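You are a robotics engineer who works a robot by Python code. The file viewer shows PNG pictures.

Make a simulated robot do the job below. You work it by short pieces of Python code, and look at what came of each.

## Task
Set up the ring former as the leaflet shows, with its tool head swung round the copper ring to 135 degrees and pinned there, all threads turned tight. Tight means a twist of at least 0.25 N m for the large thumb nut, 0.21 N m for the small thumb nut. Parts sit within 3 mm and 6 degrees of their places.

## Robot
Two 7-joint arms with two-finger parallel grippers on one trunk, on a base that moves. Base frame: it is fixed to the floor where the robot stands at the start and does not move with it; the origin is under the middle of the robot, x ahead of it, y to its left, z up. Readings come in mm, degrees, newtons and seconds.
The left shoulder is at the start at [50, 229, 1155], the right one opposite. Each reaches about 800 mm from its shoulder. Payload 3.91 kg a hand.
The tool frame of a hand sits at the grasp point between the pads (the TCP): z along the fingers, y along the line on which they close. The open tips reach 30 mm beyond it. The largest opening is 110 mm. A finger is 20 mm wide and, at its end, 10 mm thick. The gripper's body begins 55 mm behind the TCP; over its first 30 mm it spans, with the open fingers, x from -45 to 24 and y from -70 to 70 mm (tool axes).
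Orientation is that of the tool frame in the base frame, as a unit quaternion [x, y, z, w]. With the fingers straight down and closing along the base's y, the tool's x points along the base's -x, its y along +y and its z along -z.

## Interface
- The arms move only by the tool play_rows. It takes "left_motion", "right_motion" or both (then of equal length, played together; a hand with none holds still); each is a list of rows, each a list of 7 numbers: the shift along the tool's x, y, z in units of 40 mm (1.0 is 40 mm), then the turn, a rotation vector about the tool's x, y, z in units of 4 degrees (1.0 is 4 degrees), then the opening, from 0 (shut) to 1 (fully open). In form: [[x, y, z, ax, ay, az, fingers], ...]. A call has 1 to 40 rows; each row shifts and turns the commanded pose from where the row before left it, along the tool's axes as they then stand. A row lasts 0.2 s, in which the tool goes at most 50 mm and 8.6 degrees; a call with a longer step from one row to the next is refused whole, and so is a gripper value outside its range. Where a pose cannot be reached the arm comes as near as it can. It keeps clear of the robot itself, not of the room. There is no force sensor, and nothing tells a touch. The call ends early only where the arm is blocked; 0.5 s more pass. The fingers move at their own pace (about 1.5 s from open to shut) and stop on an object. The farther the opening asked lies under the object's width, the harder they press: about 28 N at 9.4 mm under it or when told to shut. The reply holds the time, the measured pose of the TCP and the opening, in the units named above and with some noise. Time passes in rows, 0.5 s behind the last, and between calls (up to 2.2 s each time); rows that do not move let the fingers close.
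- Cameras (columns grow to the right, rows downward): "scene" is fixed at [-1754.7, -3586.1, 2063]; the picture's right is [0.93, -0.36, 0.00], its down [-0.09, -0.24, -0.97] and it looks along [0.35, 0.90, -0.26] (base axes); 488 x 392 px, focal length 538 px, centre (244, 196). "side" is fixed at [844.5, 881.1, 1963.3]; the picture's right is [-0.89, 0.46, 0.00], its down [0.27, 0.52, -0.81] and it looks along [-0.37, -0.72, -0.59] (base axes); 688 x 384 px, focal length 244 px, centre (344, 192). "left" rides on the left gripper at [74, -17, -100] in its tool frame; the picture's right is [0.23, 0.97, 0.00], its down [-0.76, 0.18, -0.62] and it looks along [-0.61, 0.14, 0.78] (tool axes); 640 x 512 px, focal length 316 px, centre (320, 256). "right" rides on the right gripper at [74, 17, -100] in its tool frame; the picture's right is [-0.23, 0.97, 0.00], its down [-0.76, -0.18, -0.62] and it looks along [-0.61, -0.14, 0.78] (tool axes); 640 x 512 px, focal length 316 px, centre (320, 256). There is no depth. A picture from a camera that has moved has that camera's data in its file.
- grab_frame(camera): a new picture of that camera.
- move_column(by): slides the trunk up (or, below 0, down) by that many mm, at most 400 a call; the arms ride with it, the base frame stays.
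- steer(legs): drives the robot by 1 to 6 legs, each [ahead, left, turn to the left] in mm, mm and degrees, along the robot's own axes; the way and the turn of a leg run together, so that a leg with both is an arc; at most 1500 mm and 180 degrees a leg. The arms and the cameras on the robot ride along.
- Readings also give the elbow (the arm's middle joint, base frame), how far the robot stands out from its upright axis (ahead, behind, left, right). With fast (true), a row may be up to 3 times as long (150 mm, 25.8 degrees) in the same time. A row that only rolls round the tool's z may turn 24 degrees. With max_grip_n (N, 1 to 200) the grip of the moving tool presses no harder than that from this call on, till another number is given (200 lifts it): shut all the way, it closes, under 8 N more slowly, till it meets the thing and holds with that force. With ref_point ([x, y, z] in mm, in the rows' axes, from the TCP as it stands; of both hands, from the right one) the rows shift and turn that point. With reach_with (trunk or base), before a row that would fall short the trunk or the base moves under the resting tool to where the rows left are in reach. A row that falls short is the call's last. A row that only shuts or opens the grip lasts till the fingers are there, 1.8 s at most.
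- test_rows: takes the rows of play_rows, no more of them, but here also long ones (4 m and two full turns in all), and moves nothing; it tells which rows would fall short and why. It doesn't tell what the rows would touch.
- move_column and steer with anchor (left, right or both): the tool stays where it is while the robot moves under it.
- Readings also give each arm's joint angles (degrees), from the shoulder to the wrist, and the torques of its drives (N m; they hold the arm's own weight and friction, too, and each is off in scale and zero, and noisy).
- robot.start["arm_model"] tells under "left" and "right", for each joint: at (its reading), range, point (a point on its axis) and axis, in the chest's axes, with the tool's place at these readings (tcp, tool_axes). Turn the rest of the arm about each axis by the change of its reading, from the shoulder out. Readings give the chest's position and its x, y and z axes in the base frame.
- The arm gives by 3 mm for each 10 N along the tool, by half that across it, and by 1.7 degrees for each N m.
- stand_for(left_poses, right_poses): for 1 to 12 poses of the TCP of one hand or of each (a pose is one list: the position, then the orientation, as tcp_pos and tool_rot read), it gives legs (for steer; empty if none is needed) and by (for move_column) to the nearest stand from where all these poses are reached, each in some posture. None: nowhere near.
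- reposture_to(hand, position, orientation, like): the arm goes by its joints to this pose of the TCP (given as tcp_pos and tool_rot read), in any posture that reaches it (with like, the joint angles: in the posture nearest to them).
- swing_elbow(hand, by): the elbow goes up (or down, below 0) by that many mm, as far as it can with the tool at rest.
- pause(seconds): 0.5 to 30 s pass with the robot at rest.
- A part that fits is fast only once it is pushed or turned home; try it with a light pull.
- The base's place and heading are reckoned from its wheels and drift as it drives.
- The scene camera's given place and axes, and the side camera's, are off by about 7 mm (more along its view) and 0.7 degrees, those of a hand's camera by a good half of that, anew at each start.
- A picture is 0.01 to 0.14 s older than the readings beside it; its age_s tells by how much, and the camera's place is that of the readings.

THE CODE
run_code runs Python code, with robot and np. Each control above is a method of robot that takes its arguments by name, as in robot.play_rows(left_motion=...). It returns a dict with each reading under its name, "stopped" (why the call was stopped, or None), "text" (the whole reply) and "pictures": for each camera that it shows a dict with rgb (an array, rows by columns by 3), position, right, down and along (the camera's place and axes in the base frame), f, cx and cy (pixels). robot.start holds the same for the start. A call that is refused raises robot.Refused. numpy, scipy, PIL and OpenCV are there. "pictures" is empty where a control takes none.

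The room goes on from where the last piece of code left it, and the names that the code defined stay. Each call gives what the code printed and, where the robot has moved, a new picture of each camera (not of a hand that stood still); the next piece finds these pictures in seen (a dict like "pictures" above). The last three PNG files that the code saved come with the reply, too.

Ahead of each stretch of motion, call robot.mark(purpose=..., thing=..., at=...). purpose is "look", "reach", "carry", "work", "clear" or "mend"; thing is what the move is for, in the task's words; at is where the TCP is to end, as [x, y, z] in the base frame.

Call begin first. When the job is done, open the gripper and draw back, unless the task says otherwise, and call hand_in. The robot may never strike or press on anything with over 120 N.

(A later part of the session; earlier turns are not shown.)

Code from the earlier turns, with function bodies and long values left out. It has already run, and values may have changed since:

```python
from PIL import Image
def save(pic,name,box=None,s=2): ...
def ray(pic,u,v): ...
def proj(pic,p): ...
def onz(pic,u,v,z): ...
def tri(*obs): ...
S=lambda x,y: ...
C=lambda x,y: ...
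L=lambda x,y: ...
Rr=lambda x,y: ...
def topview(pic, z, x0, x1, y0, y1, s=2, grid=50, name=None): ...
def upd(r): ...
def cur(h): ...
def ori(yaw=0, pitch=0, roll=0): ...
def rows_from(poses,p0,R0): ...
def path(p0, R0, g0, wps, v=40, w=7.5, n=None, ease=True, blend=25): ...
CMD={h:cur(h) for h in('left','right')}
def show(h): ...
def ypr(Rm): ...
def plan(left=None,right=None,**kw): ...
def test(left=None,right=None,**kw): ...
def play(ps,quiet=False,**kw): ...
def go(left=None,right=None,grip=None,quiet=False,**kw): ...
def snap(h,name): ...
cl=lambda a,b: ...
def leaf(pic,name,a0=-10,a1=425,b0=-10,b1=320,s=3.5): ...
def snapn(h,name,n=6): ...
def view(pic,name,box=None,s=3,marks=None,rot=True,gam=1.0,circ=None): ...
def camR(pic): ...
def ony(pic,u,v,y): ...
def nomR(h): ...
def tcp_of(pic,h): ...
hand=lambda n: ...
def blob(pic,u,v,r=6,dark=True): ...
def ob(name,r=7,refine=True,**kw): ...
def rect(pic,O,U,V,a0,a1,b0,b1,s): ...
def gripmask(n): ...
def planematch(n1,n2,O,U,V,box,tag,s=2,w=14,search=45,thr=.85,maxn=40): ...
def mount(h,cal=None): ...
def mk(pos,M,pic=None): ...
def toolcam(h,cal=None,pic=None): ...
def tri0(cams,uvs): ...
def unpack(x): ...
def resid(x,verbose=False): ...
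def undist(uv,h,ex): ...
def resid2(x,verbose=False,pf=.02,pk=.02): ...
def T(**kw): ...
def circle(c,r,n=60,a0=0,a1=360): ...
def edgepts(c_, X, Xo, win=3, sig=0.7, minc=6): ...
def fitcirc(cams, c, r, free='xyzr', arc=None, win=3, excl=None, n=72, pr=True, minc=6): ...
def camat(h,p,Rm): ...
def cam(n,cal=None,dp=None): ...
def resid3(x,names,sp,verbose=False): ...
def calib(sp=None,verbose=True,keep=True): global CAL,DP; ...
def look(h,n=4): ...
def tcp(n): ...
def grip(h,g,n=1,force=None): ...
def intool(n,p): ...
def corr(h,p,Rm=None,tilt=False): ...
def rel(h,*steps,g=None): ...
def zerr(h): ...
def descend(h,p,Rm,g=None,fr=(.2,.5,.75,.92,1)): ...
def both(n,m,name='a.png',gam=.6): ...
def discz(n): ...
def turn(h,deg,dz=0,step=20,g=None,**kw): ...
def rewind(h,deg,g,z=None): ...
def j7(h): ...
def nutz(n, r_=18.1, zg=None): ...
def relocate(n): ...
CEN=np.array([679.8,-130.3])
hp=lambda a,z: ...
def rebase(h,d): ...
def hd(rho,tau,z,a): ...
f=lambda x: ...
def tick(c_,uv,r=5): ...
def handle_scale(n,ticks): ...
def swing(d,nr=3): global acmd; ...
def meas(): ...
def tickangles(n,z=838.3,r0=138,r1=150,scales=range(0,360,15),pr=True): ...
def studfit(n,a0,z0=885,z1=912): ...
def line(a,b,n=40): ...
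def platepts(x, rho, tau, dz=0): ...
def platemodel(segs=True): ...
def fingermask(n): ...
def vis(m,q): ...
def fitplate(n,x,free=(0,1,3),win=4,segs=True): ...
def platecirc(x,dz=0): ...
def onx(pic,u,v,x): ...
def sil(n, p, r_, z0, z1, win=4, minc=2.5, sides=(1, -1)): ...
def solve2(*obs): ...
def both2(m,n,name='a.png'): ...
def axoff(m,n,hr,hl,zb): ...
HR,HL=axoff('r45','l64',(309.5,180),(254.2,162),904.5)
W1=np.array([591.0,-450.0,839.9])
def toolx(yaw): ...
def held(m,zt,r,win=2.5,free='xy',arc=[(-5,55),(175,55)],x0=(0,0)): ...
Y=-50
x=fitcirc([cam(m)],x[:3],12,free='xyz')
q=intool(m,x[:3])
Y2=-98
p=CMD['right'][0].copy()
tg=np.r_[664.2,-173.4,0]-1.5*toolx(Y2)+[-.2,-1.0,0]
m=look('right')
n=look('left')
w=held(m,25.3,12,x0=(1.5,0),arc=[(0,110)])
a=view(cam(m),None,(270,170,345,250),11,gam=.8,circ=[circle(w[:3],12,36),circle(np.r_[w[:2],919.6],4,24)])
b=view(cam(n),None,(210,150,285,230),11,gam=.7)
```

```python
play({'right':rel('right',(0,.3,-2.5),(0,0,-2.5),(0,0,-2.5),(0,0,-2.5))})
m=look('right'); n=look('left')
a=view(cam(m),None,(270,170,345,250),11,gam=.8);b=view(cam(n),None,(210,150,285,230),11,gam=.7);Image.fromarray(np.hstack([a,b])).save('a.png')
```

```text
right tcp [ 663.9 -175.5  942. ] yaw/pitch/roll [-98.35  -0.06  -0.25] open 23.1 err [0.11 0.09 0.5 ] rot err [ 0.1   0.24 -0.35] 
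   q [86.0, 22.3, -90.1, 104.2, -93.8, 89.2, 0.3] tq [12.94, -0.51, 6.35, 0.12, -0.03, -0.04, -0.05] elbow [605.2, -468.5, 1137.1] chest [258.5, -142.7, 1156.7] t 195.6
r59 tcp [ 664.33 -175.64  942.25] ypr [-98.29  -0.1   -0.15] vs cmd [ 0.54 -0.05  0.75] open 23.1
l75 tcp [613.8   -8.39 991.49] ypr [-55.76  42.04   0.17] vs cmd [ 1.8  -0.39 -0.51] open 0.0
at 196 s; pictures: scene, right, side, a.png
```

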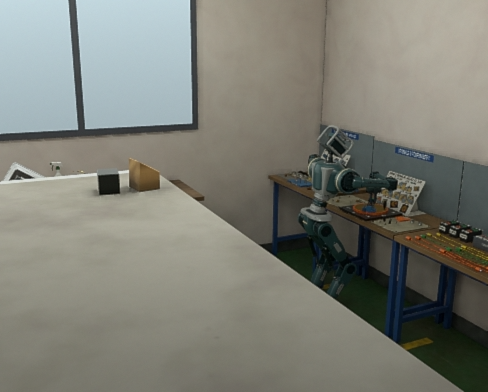

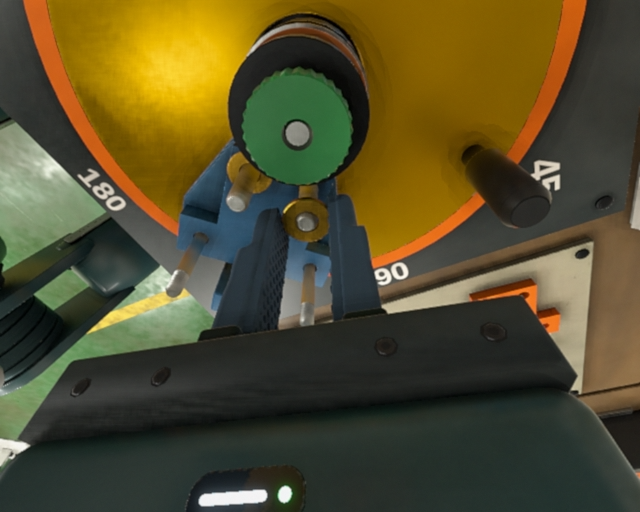

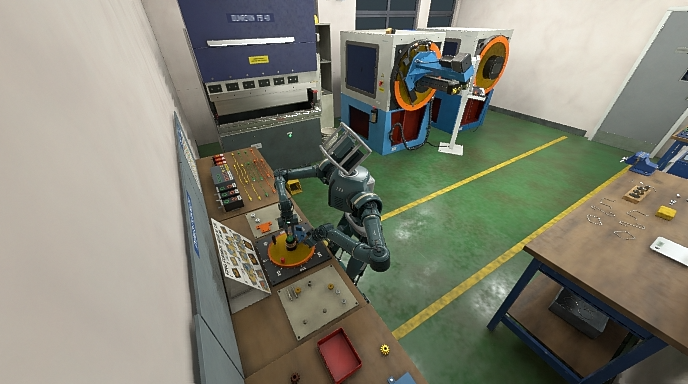

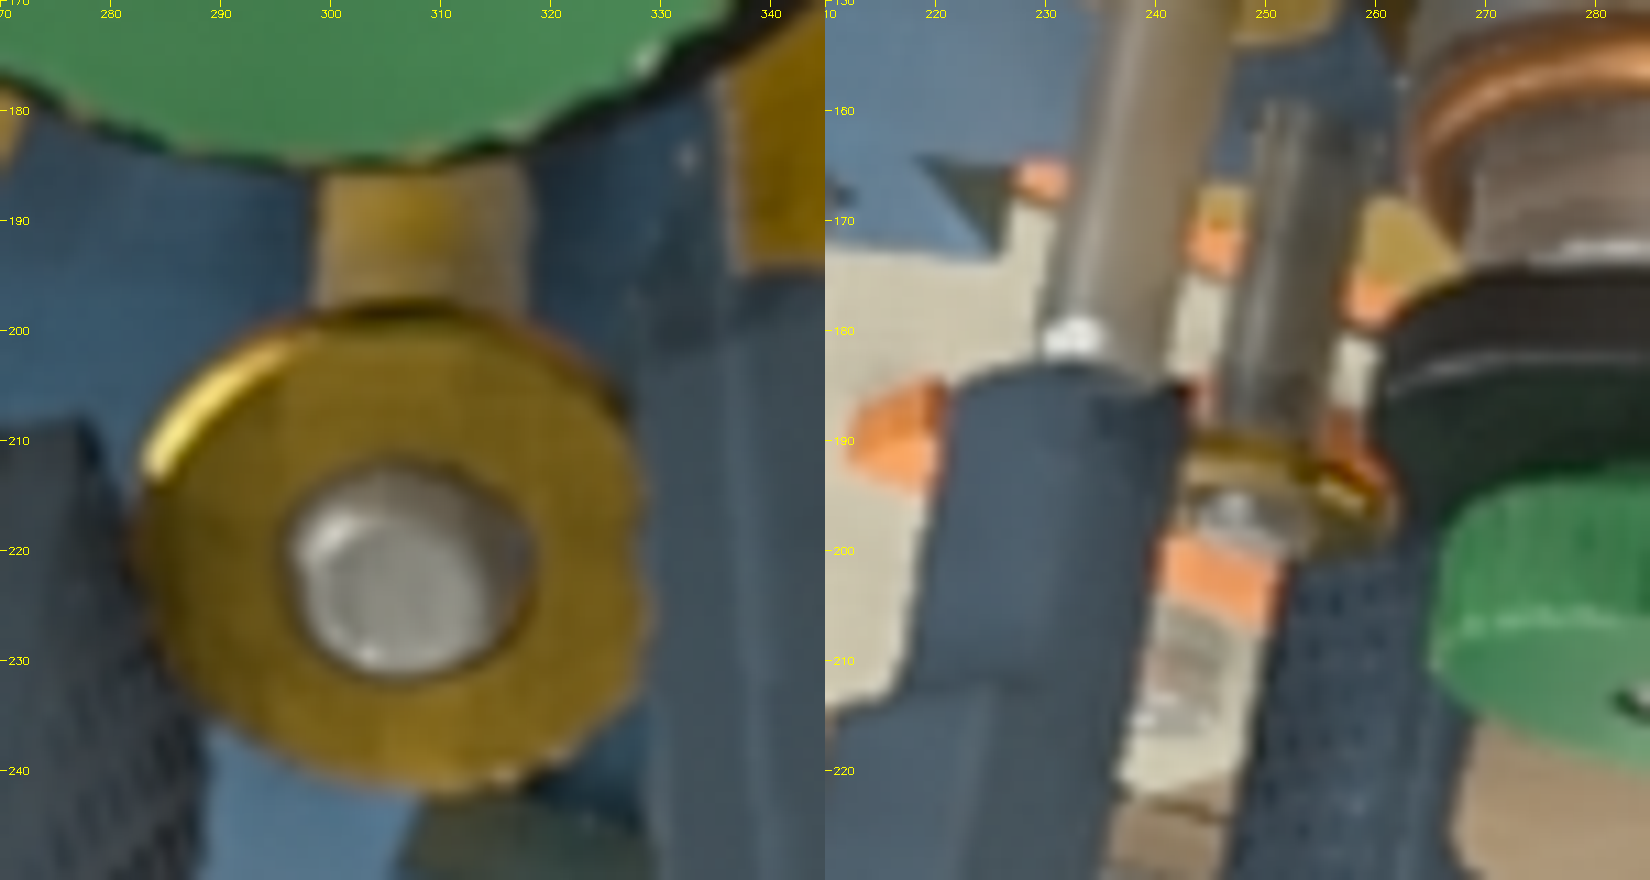

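```python
descend('right',CMD['right'][0]+[0,.3,-24.7],ori(Y2),fr=(.15,.4,.65,.85,.96,1))
m=look('right'); n=look('left'); both2(m,n)
print(T(r31=(494,46),r32=(552,75),r42=(171,307.5)))
print(T(r31=(497.5,186),r32=(539,238.5),r42=(91.5,315)))
```

```text
right tcp [ 664.3 -174.8  916.7] yaw/pitch/roll [-98.35  -0.06  -0.25] open 23.1 err [ 0.51  0.49 -0.1 ] rot err [ 0.1   0.24 -0.35] 
   q [83.7, 22.1, -91.9, 103.6, -96.5, 87.1, 0.1] tq [12.84, -0.2, 6.28, 0.55, -0.04, -0.05, -0.03] elbow [601.1, -471.0, 1122.1] chest [258.5, -142.7, 1156.7] t 197.0
r60 tcp [ 663.94 -174.45  917.15] ypr [-98.28  -0.17  -0.15] vs cmd [0.15 0.84 0.35] open 23.1
l76 tcp [613.79  -8.43 991.49] ypr [-55.77  42.03   0.17] vs cmd [ 1.79 -0.43 -0.51] open 0.0
(array([ 809.88, -479.51,  845.96]), [[1.1, -0.2], [-1.6, 0.3], [0.2, 0.8]])
(array([ 826.72, -545.63,  846.95]), [[1.2, 0.3], [-1.9, -0.4], [0.2, 1.3]])
at 197 s; pictures: scene, right, side, a.png
```

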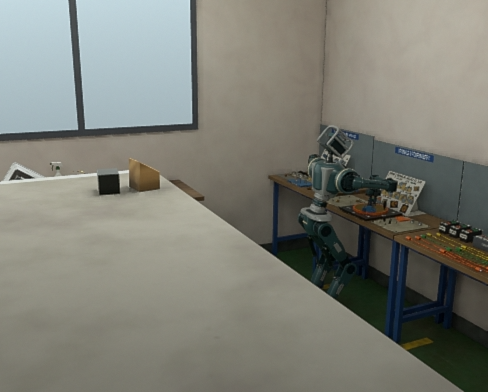

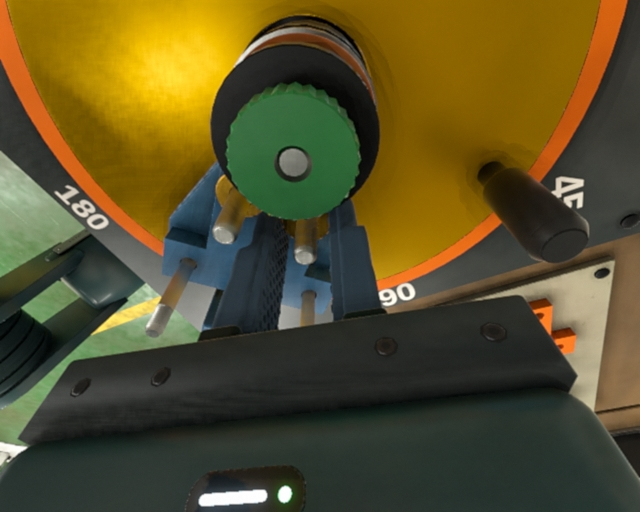

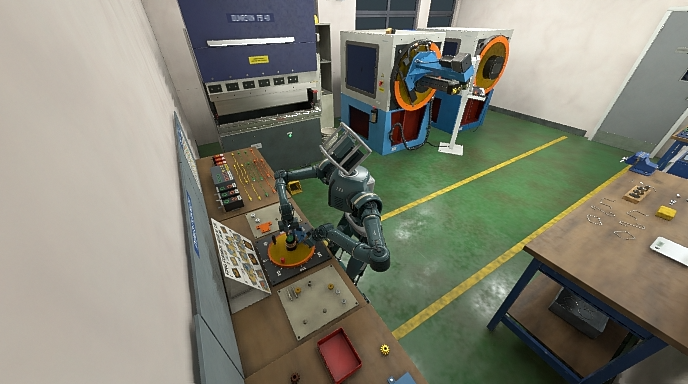

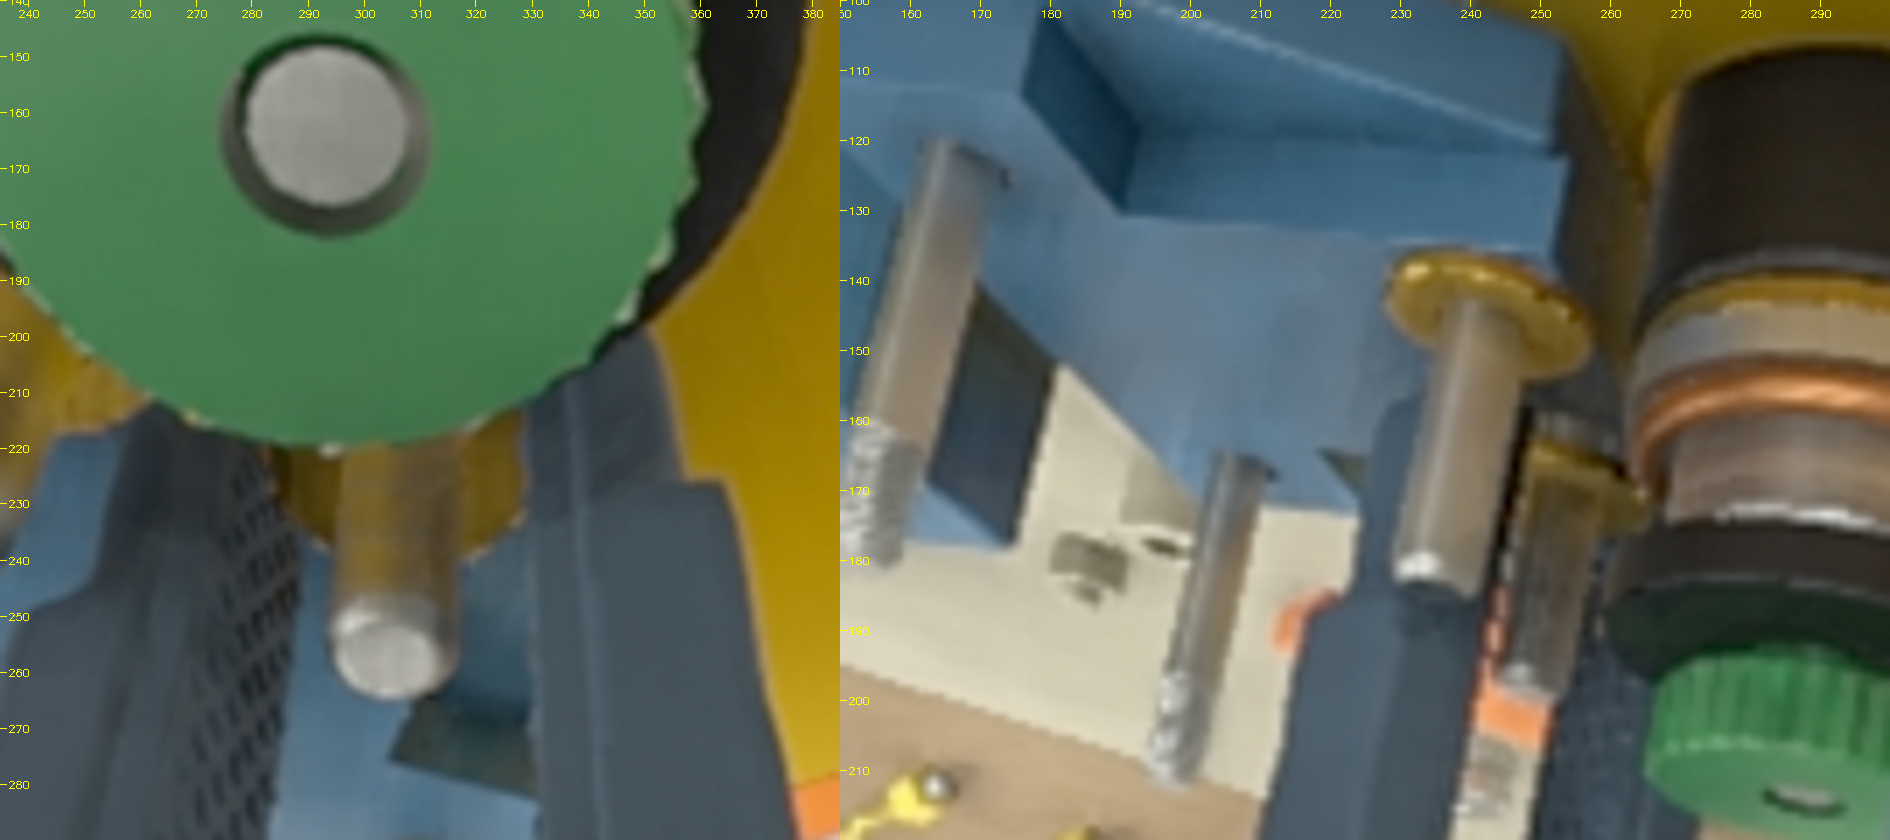

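```python
for c in [(809.9,-479.5,846),(826.7,-545.6,846.5)]:
    for k in ['r31','r32','r42','r43']:
        try: x=fitcirc([cam(k)],np.array(c),14.5,free='xyr',arc=[(0,100)],win=3)
        except Exception as e: print(k,e)
Image.fromarray(np.hstack([view(cam('r42'),None,(60,265,210,345),7),view(cam('l73'),None,(205,190,265,246),10)])).save('a.png')
RO1=np.array([810,-479.5,846]);RO2=np.array([826.7,-545.6,846])
for c,y in [(RO1,-60),(RO2,-60),(RO2,-20),(RO2,0)]:
    print(y);test(right=[((664,-175,985),ori(-98),.3),((c[0],c[1],900),ori(y),.4),((c[0],c[1],860),ori(y),.4)])
```

```text
circle [ 809.15 -479.4   846.  ] d 28.90 n 34 in 27 mad 0.17
   circle [ 810.73 -479.81  846.  ] d 28.24 n 39 in 34 mad 0.16
   circle [ 808.11 -478.53  846.  ] d 30.16 n 38 in 34 mad 0.12
   circle [ 810.37 -478.    846.  ] d 32.68 n 15 in 14 mad 0.04
   circle [ 826.67 -546.03  846.5 ] d 27.95 n 40 in 36 mad 0.16
   circle [ 828.28 -546.58  846.5 ] d 28.00 n 27 in 24 mad 0.18
   circle [ 825.09 -545.12  846.5 ] d 29.52 n 40 in 39 mad 0.10
   circle [ 827.65 -547.09  846.5 ] d 28.60 n 26 in 23 mad 0.19
-60
every row is in reach
-60
every row is in reach
-20
every row is in reach
0
every row is in reach
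at 197 s; pictures: scene, side, a.png
```

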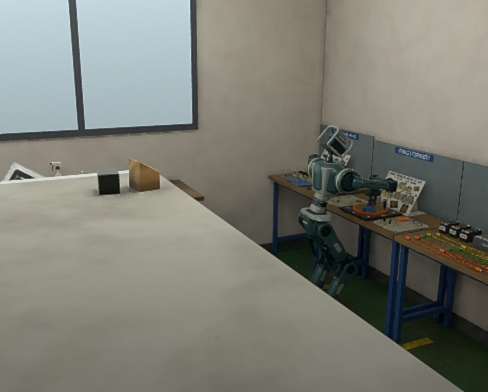

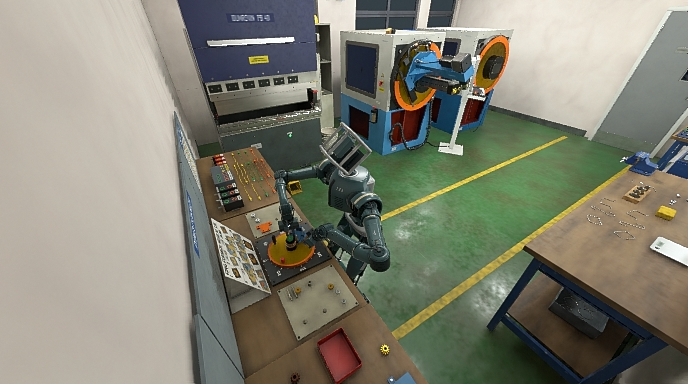

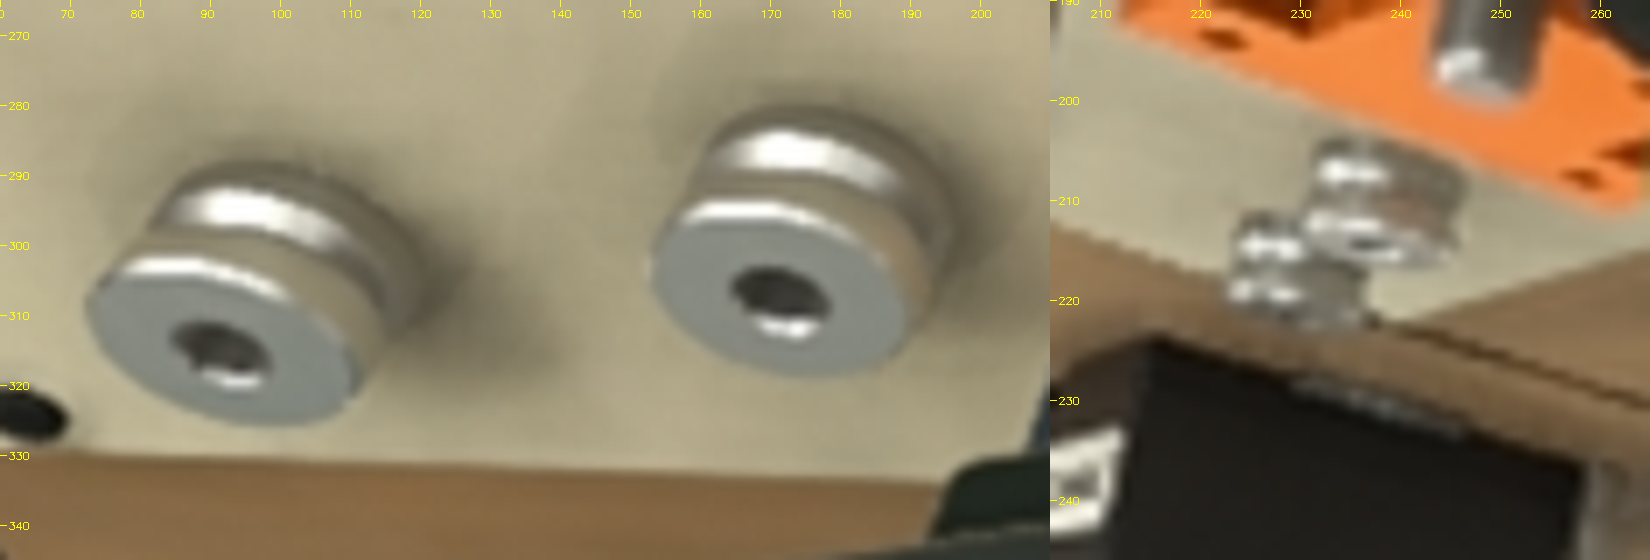

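```python
robot.mark(purpose='clear',thing='second small brass washer',at=[663.8,-175.3,975])
p=CMD['right'][0].copy()
play({'right':[(p,ori(Y2),.275)]},quiet=True)
Y=-78; tg=RO1-2*toolx(Y)+[-.5,-.6,0]
robot.mark(purpose='reach',thing='grooved roller',at=[tg[0],tg[1],861])
go(right=[(p+[0,0,14],ori(Y2),.275),(p+[0,0,48],ori(Y2),.275),((672,-198,985),ori(-96),.32),((765,-385,968),ori(-85),.39),((tg[0]-4,tg[1]+9,918),ori(Y),.39),((tg[0],tg[1],896),ori(Y),.39),((tg[0],tg[1],887),ori(Y),.39)])
m=look('right'); n=look('left'); 
x=fitcirc([cam(m)],RO1+[0,0,.7],14.3,free='xyr',arc=[(0,100)]); print(intool(m,x[:3]))
both2(m,n)
```

```text
right tcp [ 809.4 -481.8  887.1] yaw/pitch/roll [-78.14  -0.18  -0.14] open 43.0 err [-0.52  0.26  0.1 ] rot err [ 0.14  0.18 -0.14] 
   q [80.2, 47.3, -89.0, 71.2, -94.1, 82.0, -77.9] tq [14.5, 1.53, 5.99, 0.37, -0.02, -0.02, 0.0] elbow [530.6, -583.8, 1122.9] chest [258.5, -142.7, 1157.1] t 200.4
r61 tcp [ 809.46 -481.66  886.52] ypr [-78.06  -0.15  -0.11] vs cmd [-0.46  0.4  -0.48] open 43.0
l77 tcp [613.79  -8.49 991.48] ypr [-55.76  42.03   0.17] vs cmd [ 1.79 -0.49 -0.52] open 0.0
   circle [ 810.1 -479.4  846.7] d 28.04 n 34 in 34 mad 0.07
[ 1.97  1.17 39.82]
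at 200 s; pictures: scene, right, side, a.png
```

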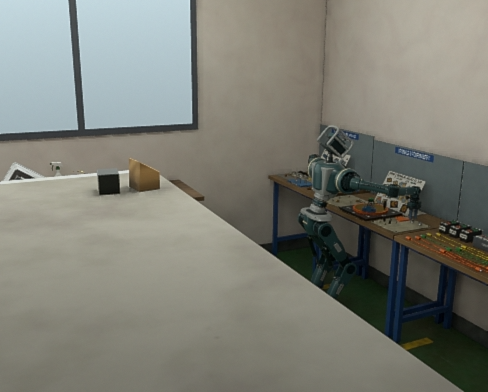

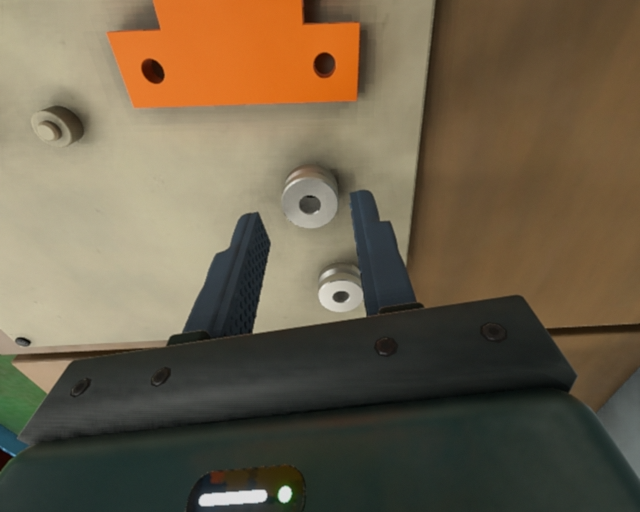

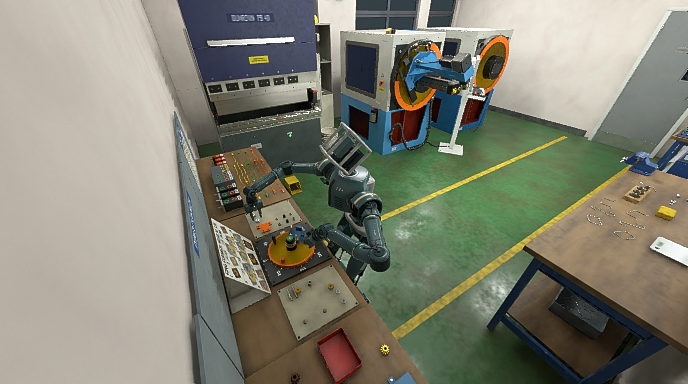

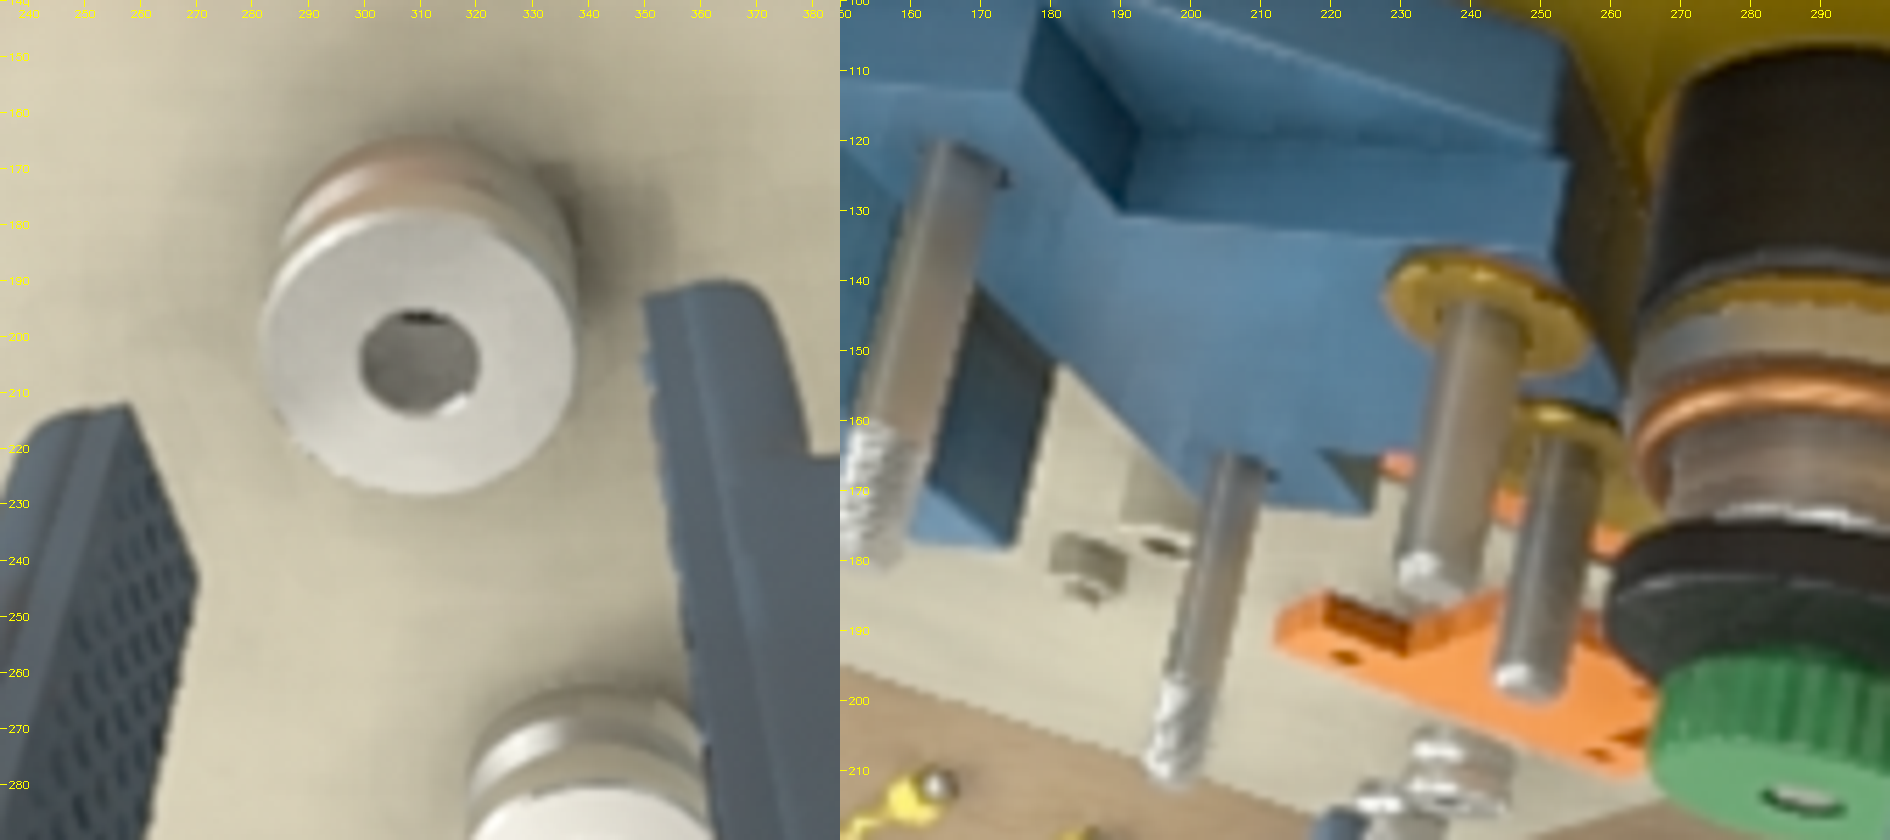

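```python
descend('right',CMD['right'][0]+ori(Y).apply([0,.8,26.3]),ori(Y),fr=(.3,.65,.9,1))
m=look('right')
x=fitcirc([cam(m)],x[:3],14.0,free='xyr',arc=[(0,100)]); q=intool(m,x[:3]); print(q,zerr('right'))
if abs(q[1])<1.6 and abs(q[0]-2)<2 and zerr('right')<1.5:
    grip('right',0); m=look('right')
view(cam(m),'a.png',(255,170,365,280),8,gam=.9)
```

```text
right tcp [ 811.2 -480.9  860.3] yaw/pitch/roll [-78.14  -0.25  -0.06] open 43.0 err [ 0.5   0.99 -0.4 ] rot err [ 0.23  0.11 -0.14] 
   q [77.6, 46.3, -89.5, 69.4, -94.9, 79.0, -78.3] tq [13.79, 1.02, 5.77, 0.36, -0.01, -0.05, 0.01] elbow [531.1, -578.2, 1110.8] chest [258.5, -142.7, 1157.1] t 201.7
r62 tcp [ 810.99 -481.16  859.88] ypr [-78.15  -0.11   0.03] vs cmd [ 0.29  0.73 -0.82] open 43.0
   circle [ 810.87 -478.95  846.7 ] d 28.28 n 39 in 38 mad 0.08
[ 2.17  0.32 13.19] -0.40000000000009095
right tcp [ 811.2 -480.9  860.2] yaw/pitch/roll [-78.14  -0.25  -0.06] open 28.7 err [ 0.5   0.99 -0.5 ] rot err [ 0.23  0.11 -0.14] 
   q [77.6, 46.3, -89.5, 69.4, -94.9, 79.0, -78.3] tq [14.14, 0.92, 5.67, 0.05, 0.06, 0.06, -0.02] elbow [531.1, -578.2, 1110.8] chest [258.5, -142.7, 1157.1] t 202.4
r63 tcp [ 811.   -481.13  859.78] ypr [-78.14  -0.1    0.03] vs cmd [ 0.3   0.76 -0.92] open 28.7
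at 202 s; pictures: scene, right, side, a.png
```

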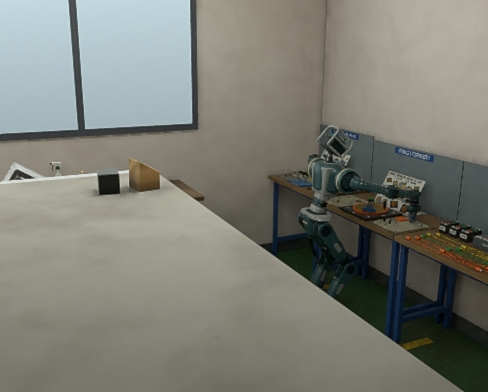

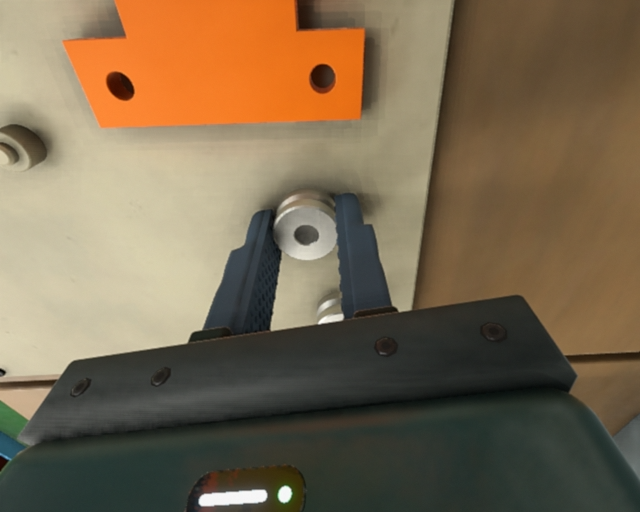

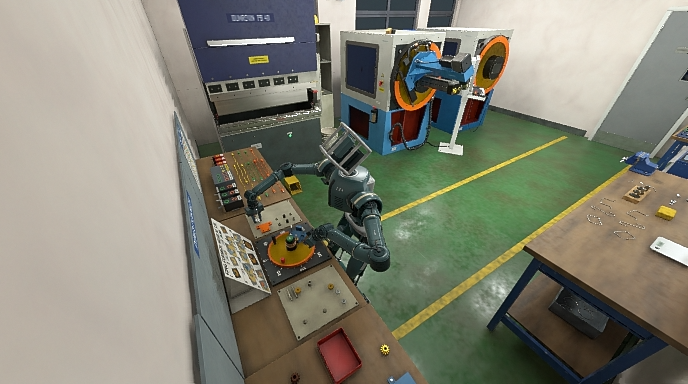

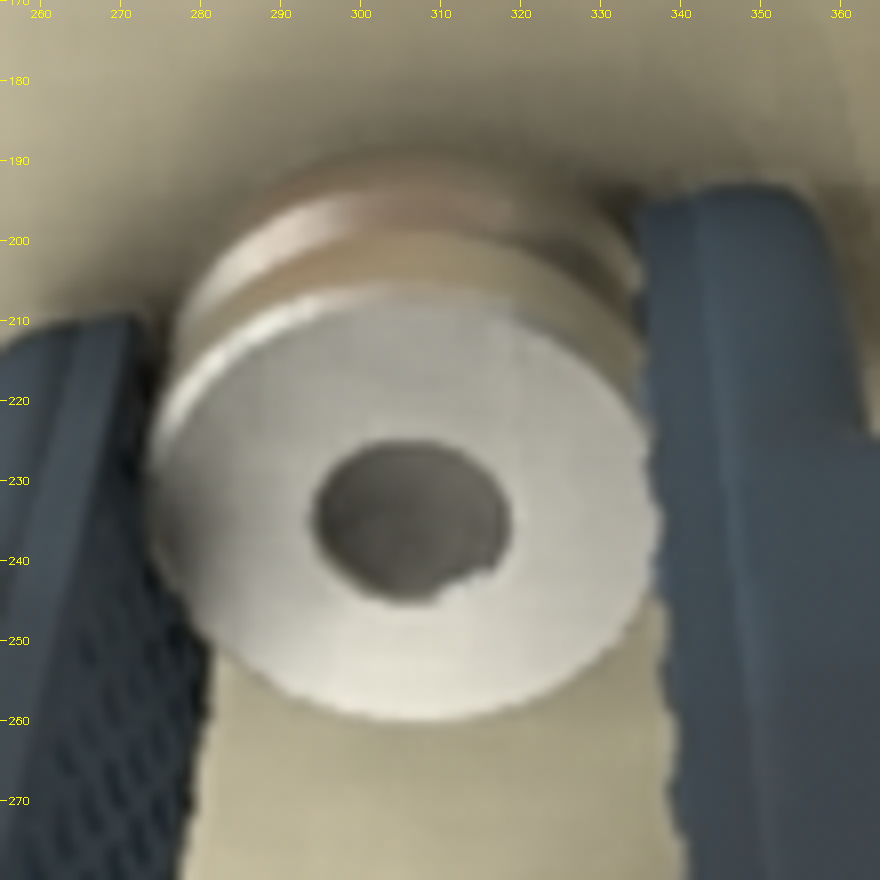

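```python
robot.mark(purpose='carry',thing='grooved roller',at=[664,-175.5,918.7])
p=CMD['right'][0].copy(); tg=np.array([663.8,-176.0,0])
go(right=[(p+[0,0,8],ori(Y),0),(p+[-2,4,34],ori(Y),0),((760,-380,962),ori(-86),0),((683,-222,988),ori(-96),0),((tg[0]+2,tg[1]-5,978),ori(Y2),0),((tg[0],tg[1],965),ori(Y2),0),((tg[0],tg[1],956.5),ori(Y2),0)])
m=look('right'); n=look('left')
w=held(m,13.2,14.1,x0=(2.2,0),arc=[(0,70)]); wi=held(m,13.2,5.5,x0=(2.2,0),arc=None,free='xyr'); print(sil(m,wi[:2],5,890,905,win=4))
a=view(cam(m),None,(265,165,350,270),8,gam=.8,circ=[circle(wi[:3],14.1,36),circle(np.r_[wi[:2],900],5,24)]);b=view(cam(n),None,(205,150,290,255),8,gam=.7);Image.fromarray(np.hstack([a,b])).save('a.png')
```

```text
right tcp [ 662.9 -175.8  957. ] yaw/pitch/roll [-97.87   0.08   0.09] open 28.7 err [-0.9  0.2  0.5] rot err [-0.09 -0.08  0.13] 
   q [87.3, 22.2, -88.8, 104.7, -92.6, 90.8, 0.3] tq [12.81, 0.21, 6.54, 0.39, -0.07, -0.04, 0.02] elbow [605.6, -471.5, 1145.1] chest [260.0, -142.3, 1157.4] t 205.2
r64 tcp [ 662.83 -175.52  957.4 ] ypr [-97.78   0.11   0.12] vs cmd [-0.97  0.48  0.9 ] open 28.7
l78 tcp [613.82  -8.6  991.57] ypr [-55.79  42.02   0.18] vs cmd [ 1.82 -0.6  -0.43] open 0.0
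   circle [ 663.5  -173.87  944.2 ] d 28.20 n 25 in 18 mad 0.34
   in tool [ 1.75  0.42 13.2 ]
   circle [ 663.25 -173.7   944.2 ] d 11.10 n 67 in 60 mad 0.07
   in tool [ 1.89  0.15 13.2 ]
(np.float64(0.386252990149049), array([ 0.91, -0.42]), array([0.58, 0.2 ]))
at 205 s; pictures: scene, right, side, a.png
```

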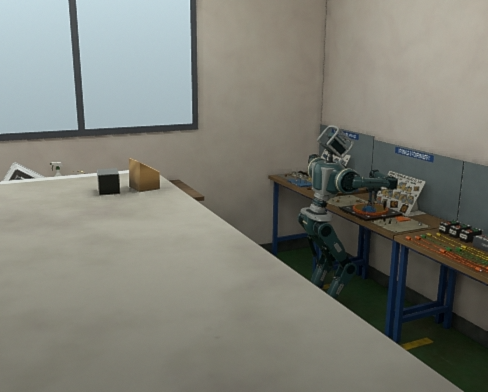

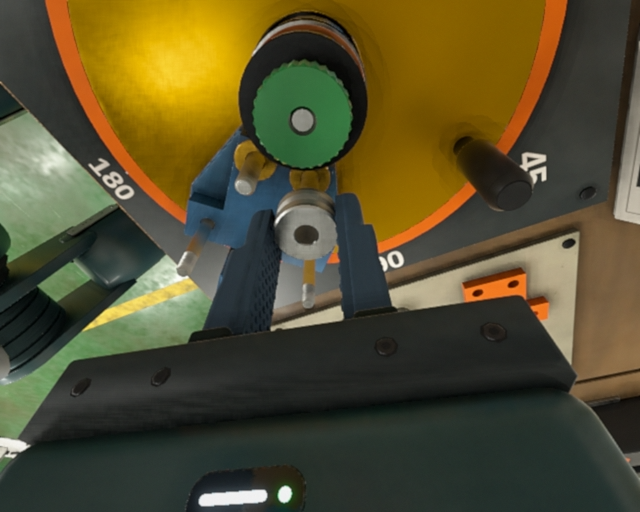

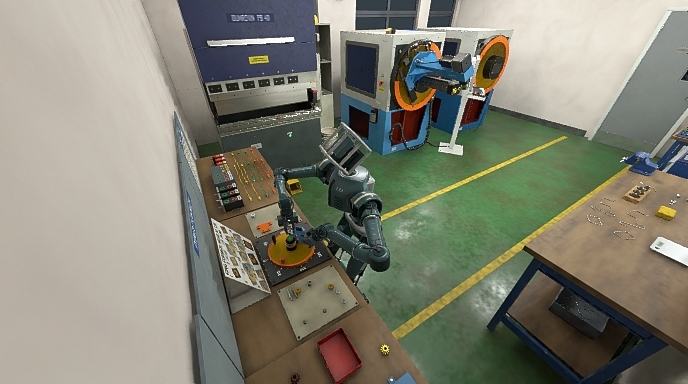

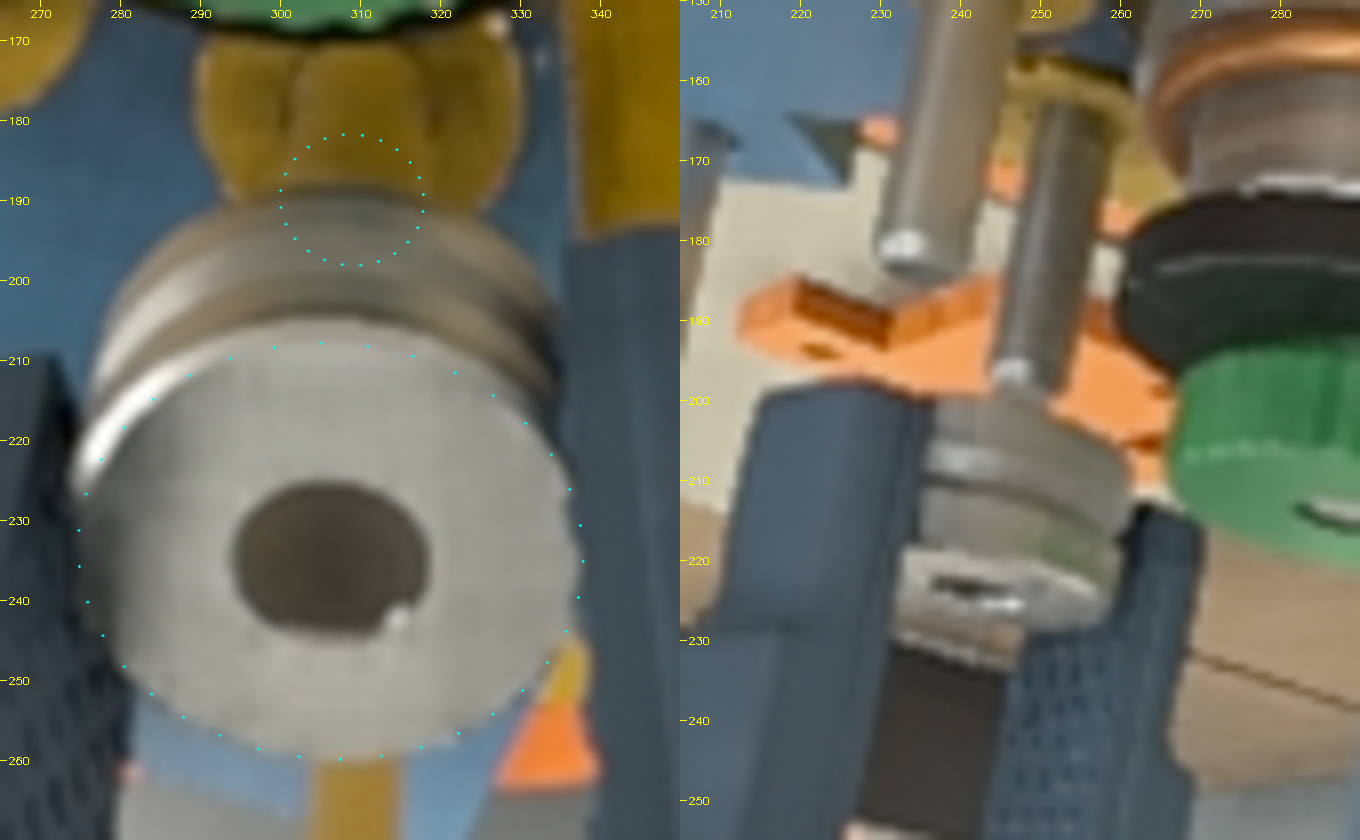

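```python
def side(n,p,q):
    d=np.array(p[:2])-cam(n)['position'][:2]; d/=np.linalg.norm(d); s_=np.array([-d[1],d[0]]); return float((np.array(q[:2])-p[:2])@s_),s_
rl=fitcirc([cam('l78')],onz(cam('l78'),242,223.6,944.2),5.5,free='xy',win=1.5)
o=sil('l78',rl[:2],5,903,916,win=3); print(o)
print(sil('l78',HL[:2],5,903,916,win=3),sil('l78',HL[:2],5,888,900,win=3))
wa=fitcirc([cam('r64')],[664,-173.6,885.6],12,free='xy',arc=[(90,35),(-90,35)],win=3)
o1=sil('r64',wi[:2],5,888,898,win=4); print(o1, solve2(o,o1))
t=fitcirc([cam('r64')],[639.5,-152,919.6],4,free='xyr',win=2); t2=fitcirc([cam('r58')],[639.5,-152,919.6],4,free='xyr',win=2); t2=fitcirc([cam('r59')],[639.5,-152,919.6],4,free='xyr',win=2)
for k in ['r58','r59','r64']: fitcirc([cam(k)],[CEN[0],CEN[1],935],5,free='xyr',win=3)
```

```text
circle [ 662.16 -169.99  944.2 ] d 11.00 n 64 in 39 mad 0.23
(np.float64(0.6430788248972255), array([0.89, 0.46]), array([0.25, 1.04]))
(np.float64(0.18909587909446027), array([0.89, 0.46]), array([-0.17,  0.55])) (np.float64(0.25302912739680056), array([0.89, 0.46]), array([-0.01,  0.52]))
   circle [ 663.51 -174.14  885.6 ] d 24.00 n 24 in 16 mad 0.20
(np.float64(0.46380862353863866), array([ 0.91, -0.42]), array([0.61, 0.32])) [0.61 0.22]
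   circle [ 637.94 -152.21  919.6 ] d 7.71 n 72 in 51 mad 0.26
   circle [ 638.38 -151.75  919.6 ] d 7.60 n 63 in 55 mad 0.18
   circle [ 638.87 -152.6   919.6 ] d 7.74 n 66 in 46 mad 0.25
   circle [ 679.21 -130.22  935.  ] d 9.73 n 56 in 46 mad 0.16
   circle [ 679.96 -130.09  935.  ] d 8.10 n 72 in 72 mad 0.05
   circle [ 679.24 -129.98  935.  ] d 8.11 n 72 in 72 mad 0.07
at 205 s; pictures: none, as the robot has not moved
```

```python
play({'right':rel('right',(.4,.1,-2.5),(0,0,-2.5),(0,0,-2.5),(0,0,-2.5))})
m=look('right'); n=look('left')
a=view(cam(m),None,(265,165,350,270),8,gam=.8);b=view(cam(n),None,(205,150,290,255),8,gam=.7);Image.fromarray(np.hstack([a,b])).save('a.png')
```

```text
right tcp [ 664.2 -174.4  946.7] yaw/pitch/roll [-97.87  -0.1    0.24] open 28.7 err [0.  1.5 0.2] rot err [ 0.06 -0.25  0.13] 
   q [86.3, 22.1, -89.6, 104.3, -93.8, 89.9, 0.0] tq [13.01, 0.26, 6.48, 0.46, -0.06, -0.04, -0.06] elbow [605.6, -469.2, 1137.5] chest [259.9, -142.2, 1157.4] t 206.4
r65 tcp [ 664.37 -174.21  946.65] ypr [-97.82   0.01   0.14] vs cmd [0.17 1.69 0.15] open 28.7
l79 tcp [613.79  -8.43 991.48] ypr [-55.76  42.03   0.16] vs cmd [ 1.79 -0.43 -0.52] open 0.0
at 206 s; pictures: scene, right, side, a.png
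```

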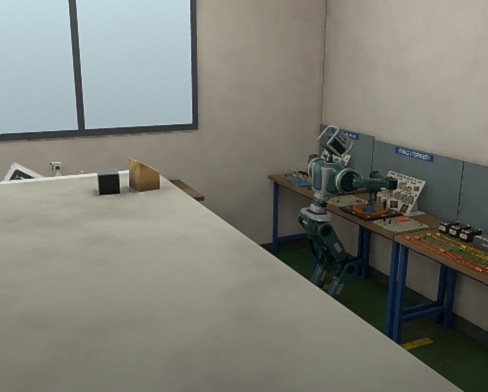

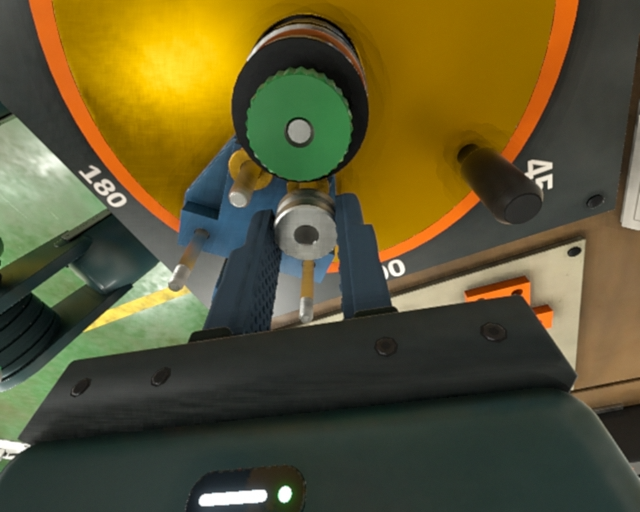

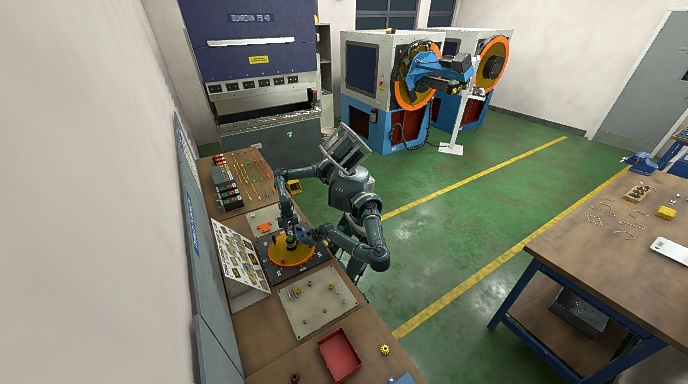

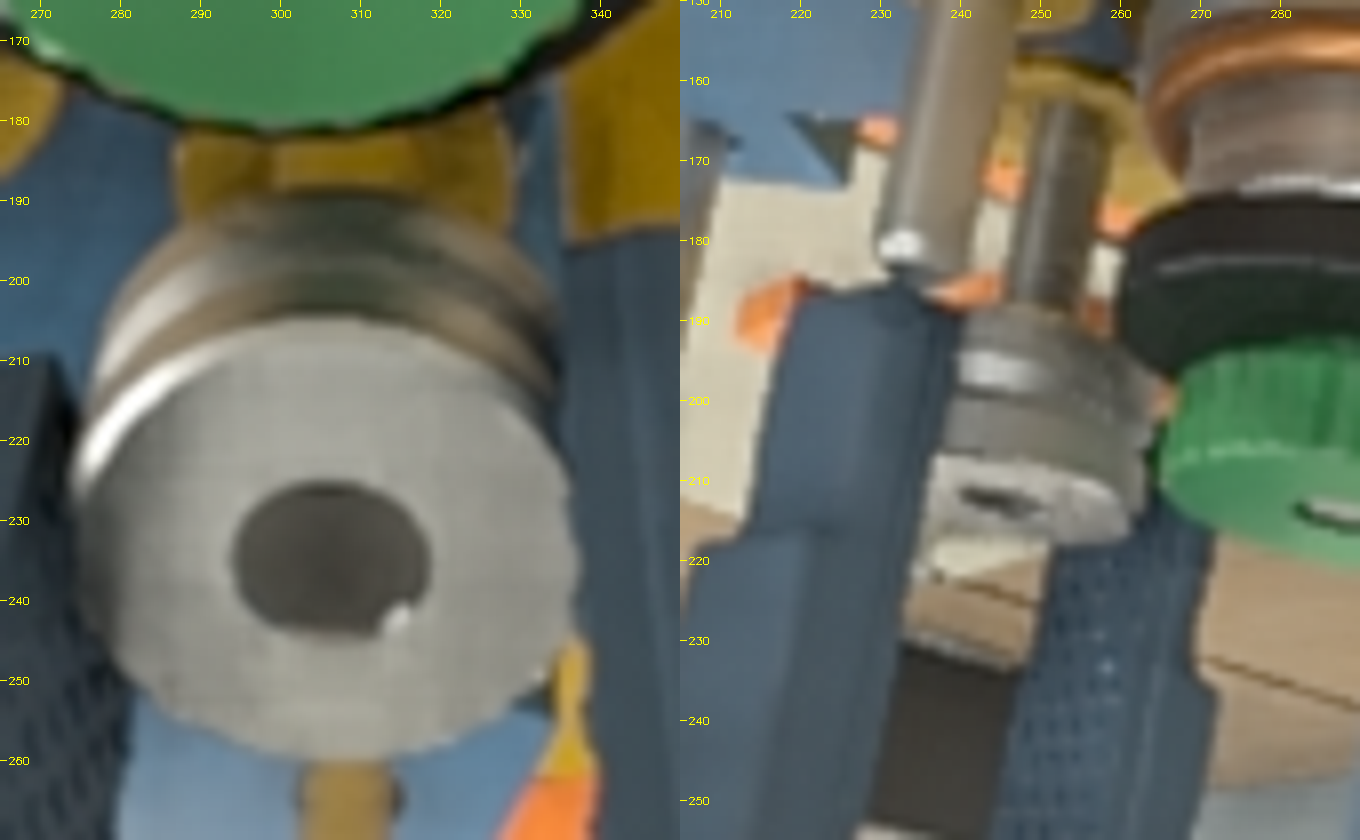

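```python
descend('right',CMD['right'][0]+[-.2,-.5,-28.8],ori(Y2),fr=(.15,.4,.65,.85,.95,1))
m=look('right'); n=look('left'); both2(m,n)
x=fitcirc([cam('r61')],RO2+[0,0,.7],14.0,free='xyr',arc=[(0,60),(90,30)])
```

```text
right tcp [ 663.1 -175.7  917.6] yaw/pitch/roll [-98.19  -0.09   0.08] open 28.7 err [-0.9  0.7 -0.1] rot err [ 0.08 -0.09 -0.19] 
   q [83.6, 22.1, -91.6, 103.8, -96.9, 87.5, 0.1] tq [11.72, 0.04, 5.59, -0.4, -0.35, -0.05, -0.03] elbow [601.8, -471.7, 1122.4] chest [259.7, -142.1, 1157.4] t 207.8
r66 tcp [ 664.2  -175.59  918.13] ypr [-98.1    0.04   0.07] vs cmd [0.2  0.81 0.43] open 28.7
l80 tcp [613.63  -8.39 991.66] ypr [-55.78  42.05   0.18] vs cmd [ 1.63 -0.39 -0.34] open 0.0
   circle [ 827.61 -546.24  846.7 ] d 28.79 n 35 in 33 mad 0.12
at 208 s; pictures: scene, right, side, a.png
```

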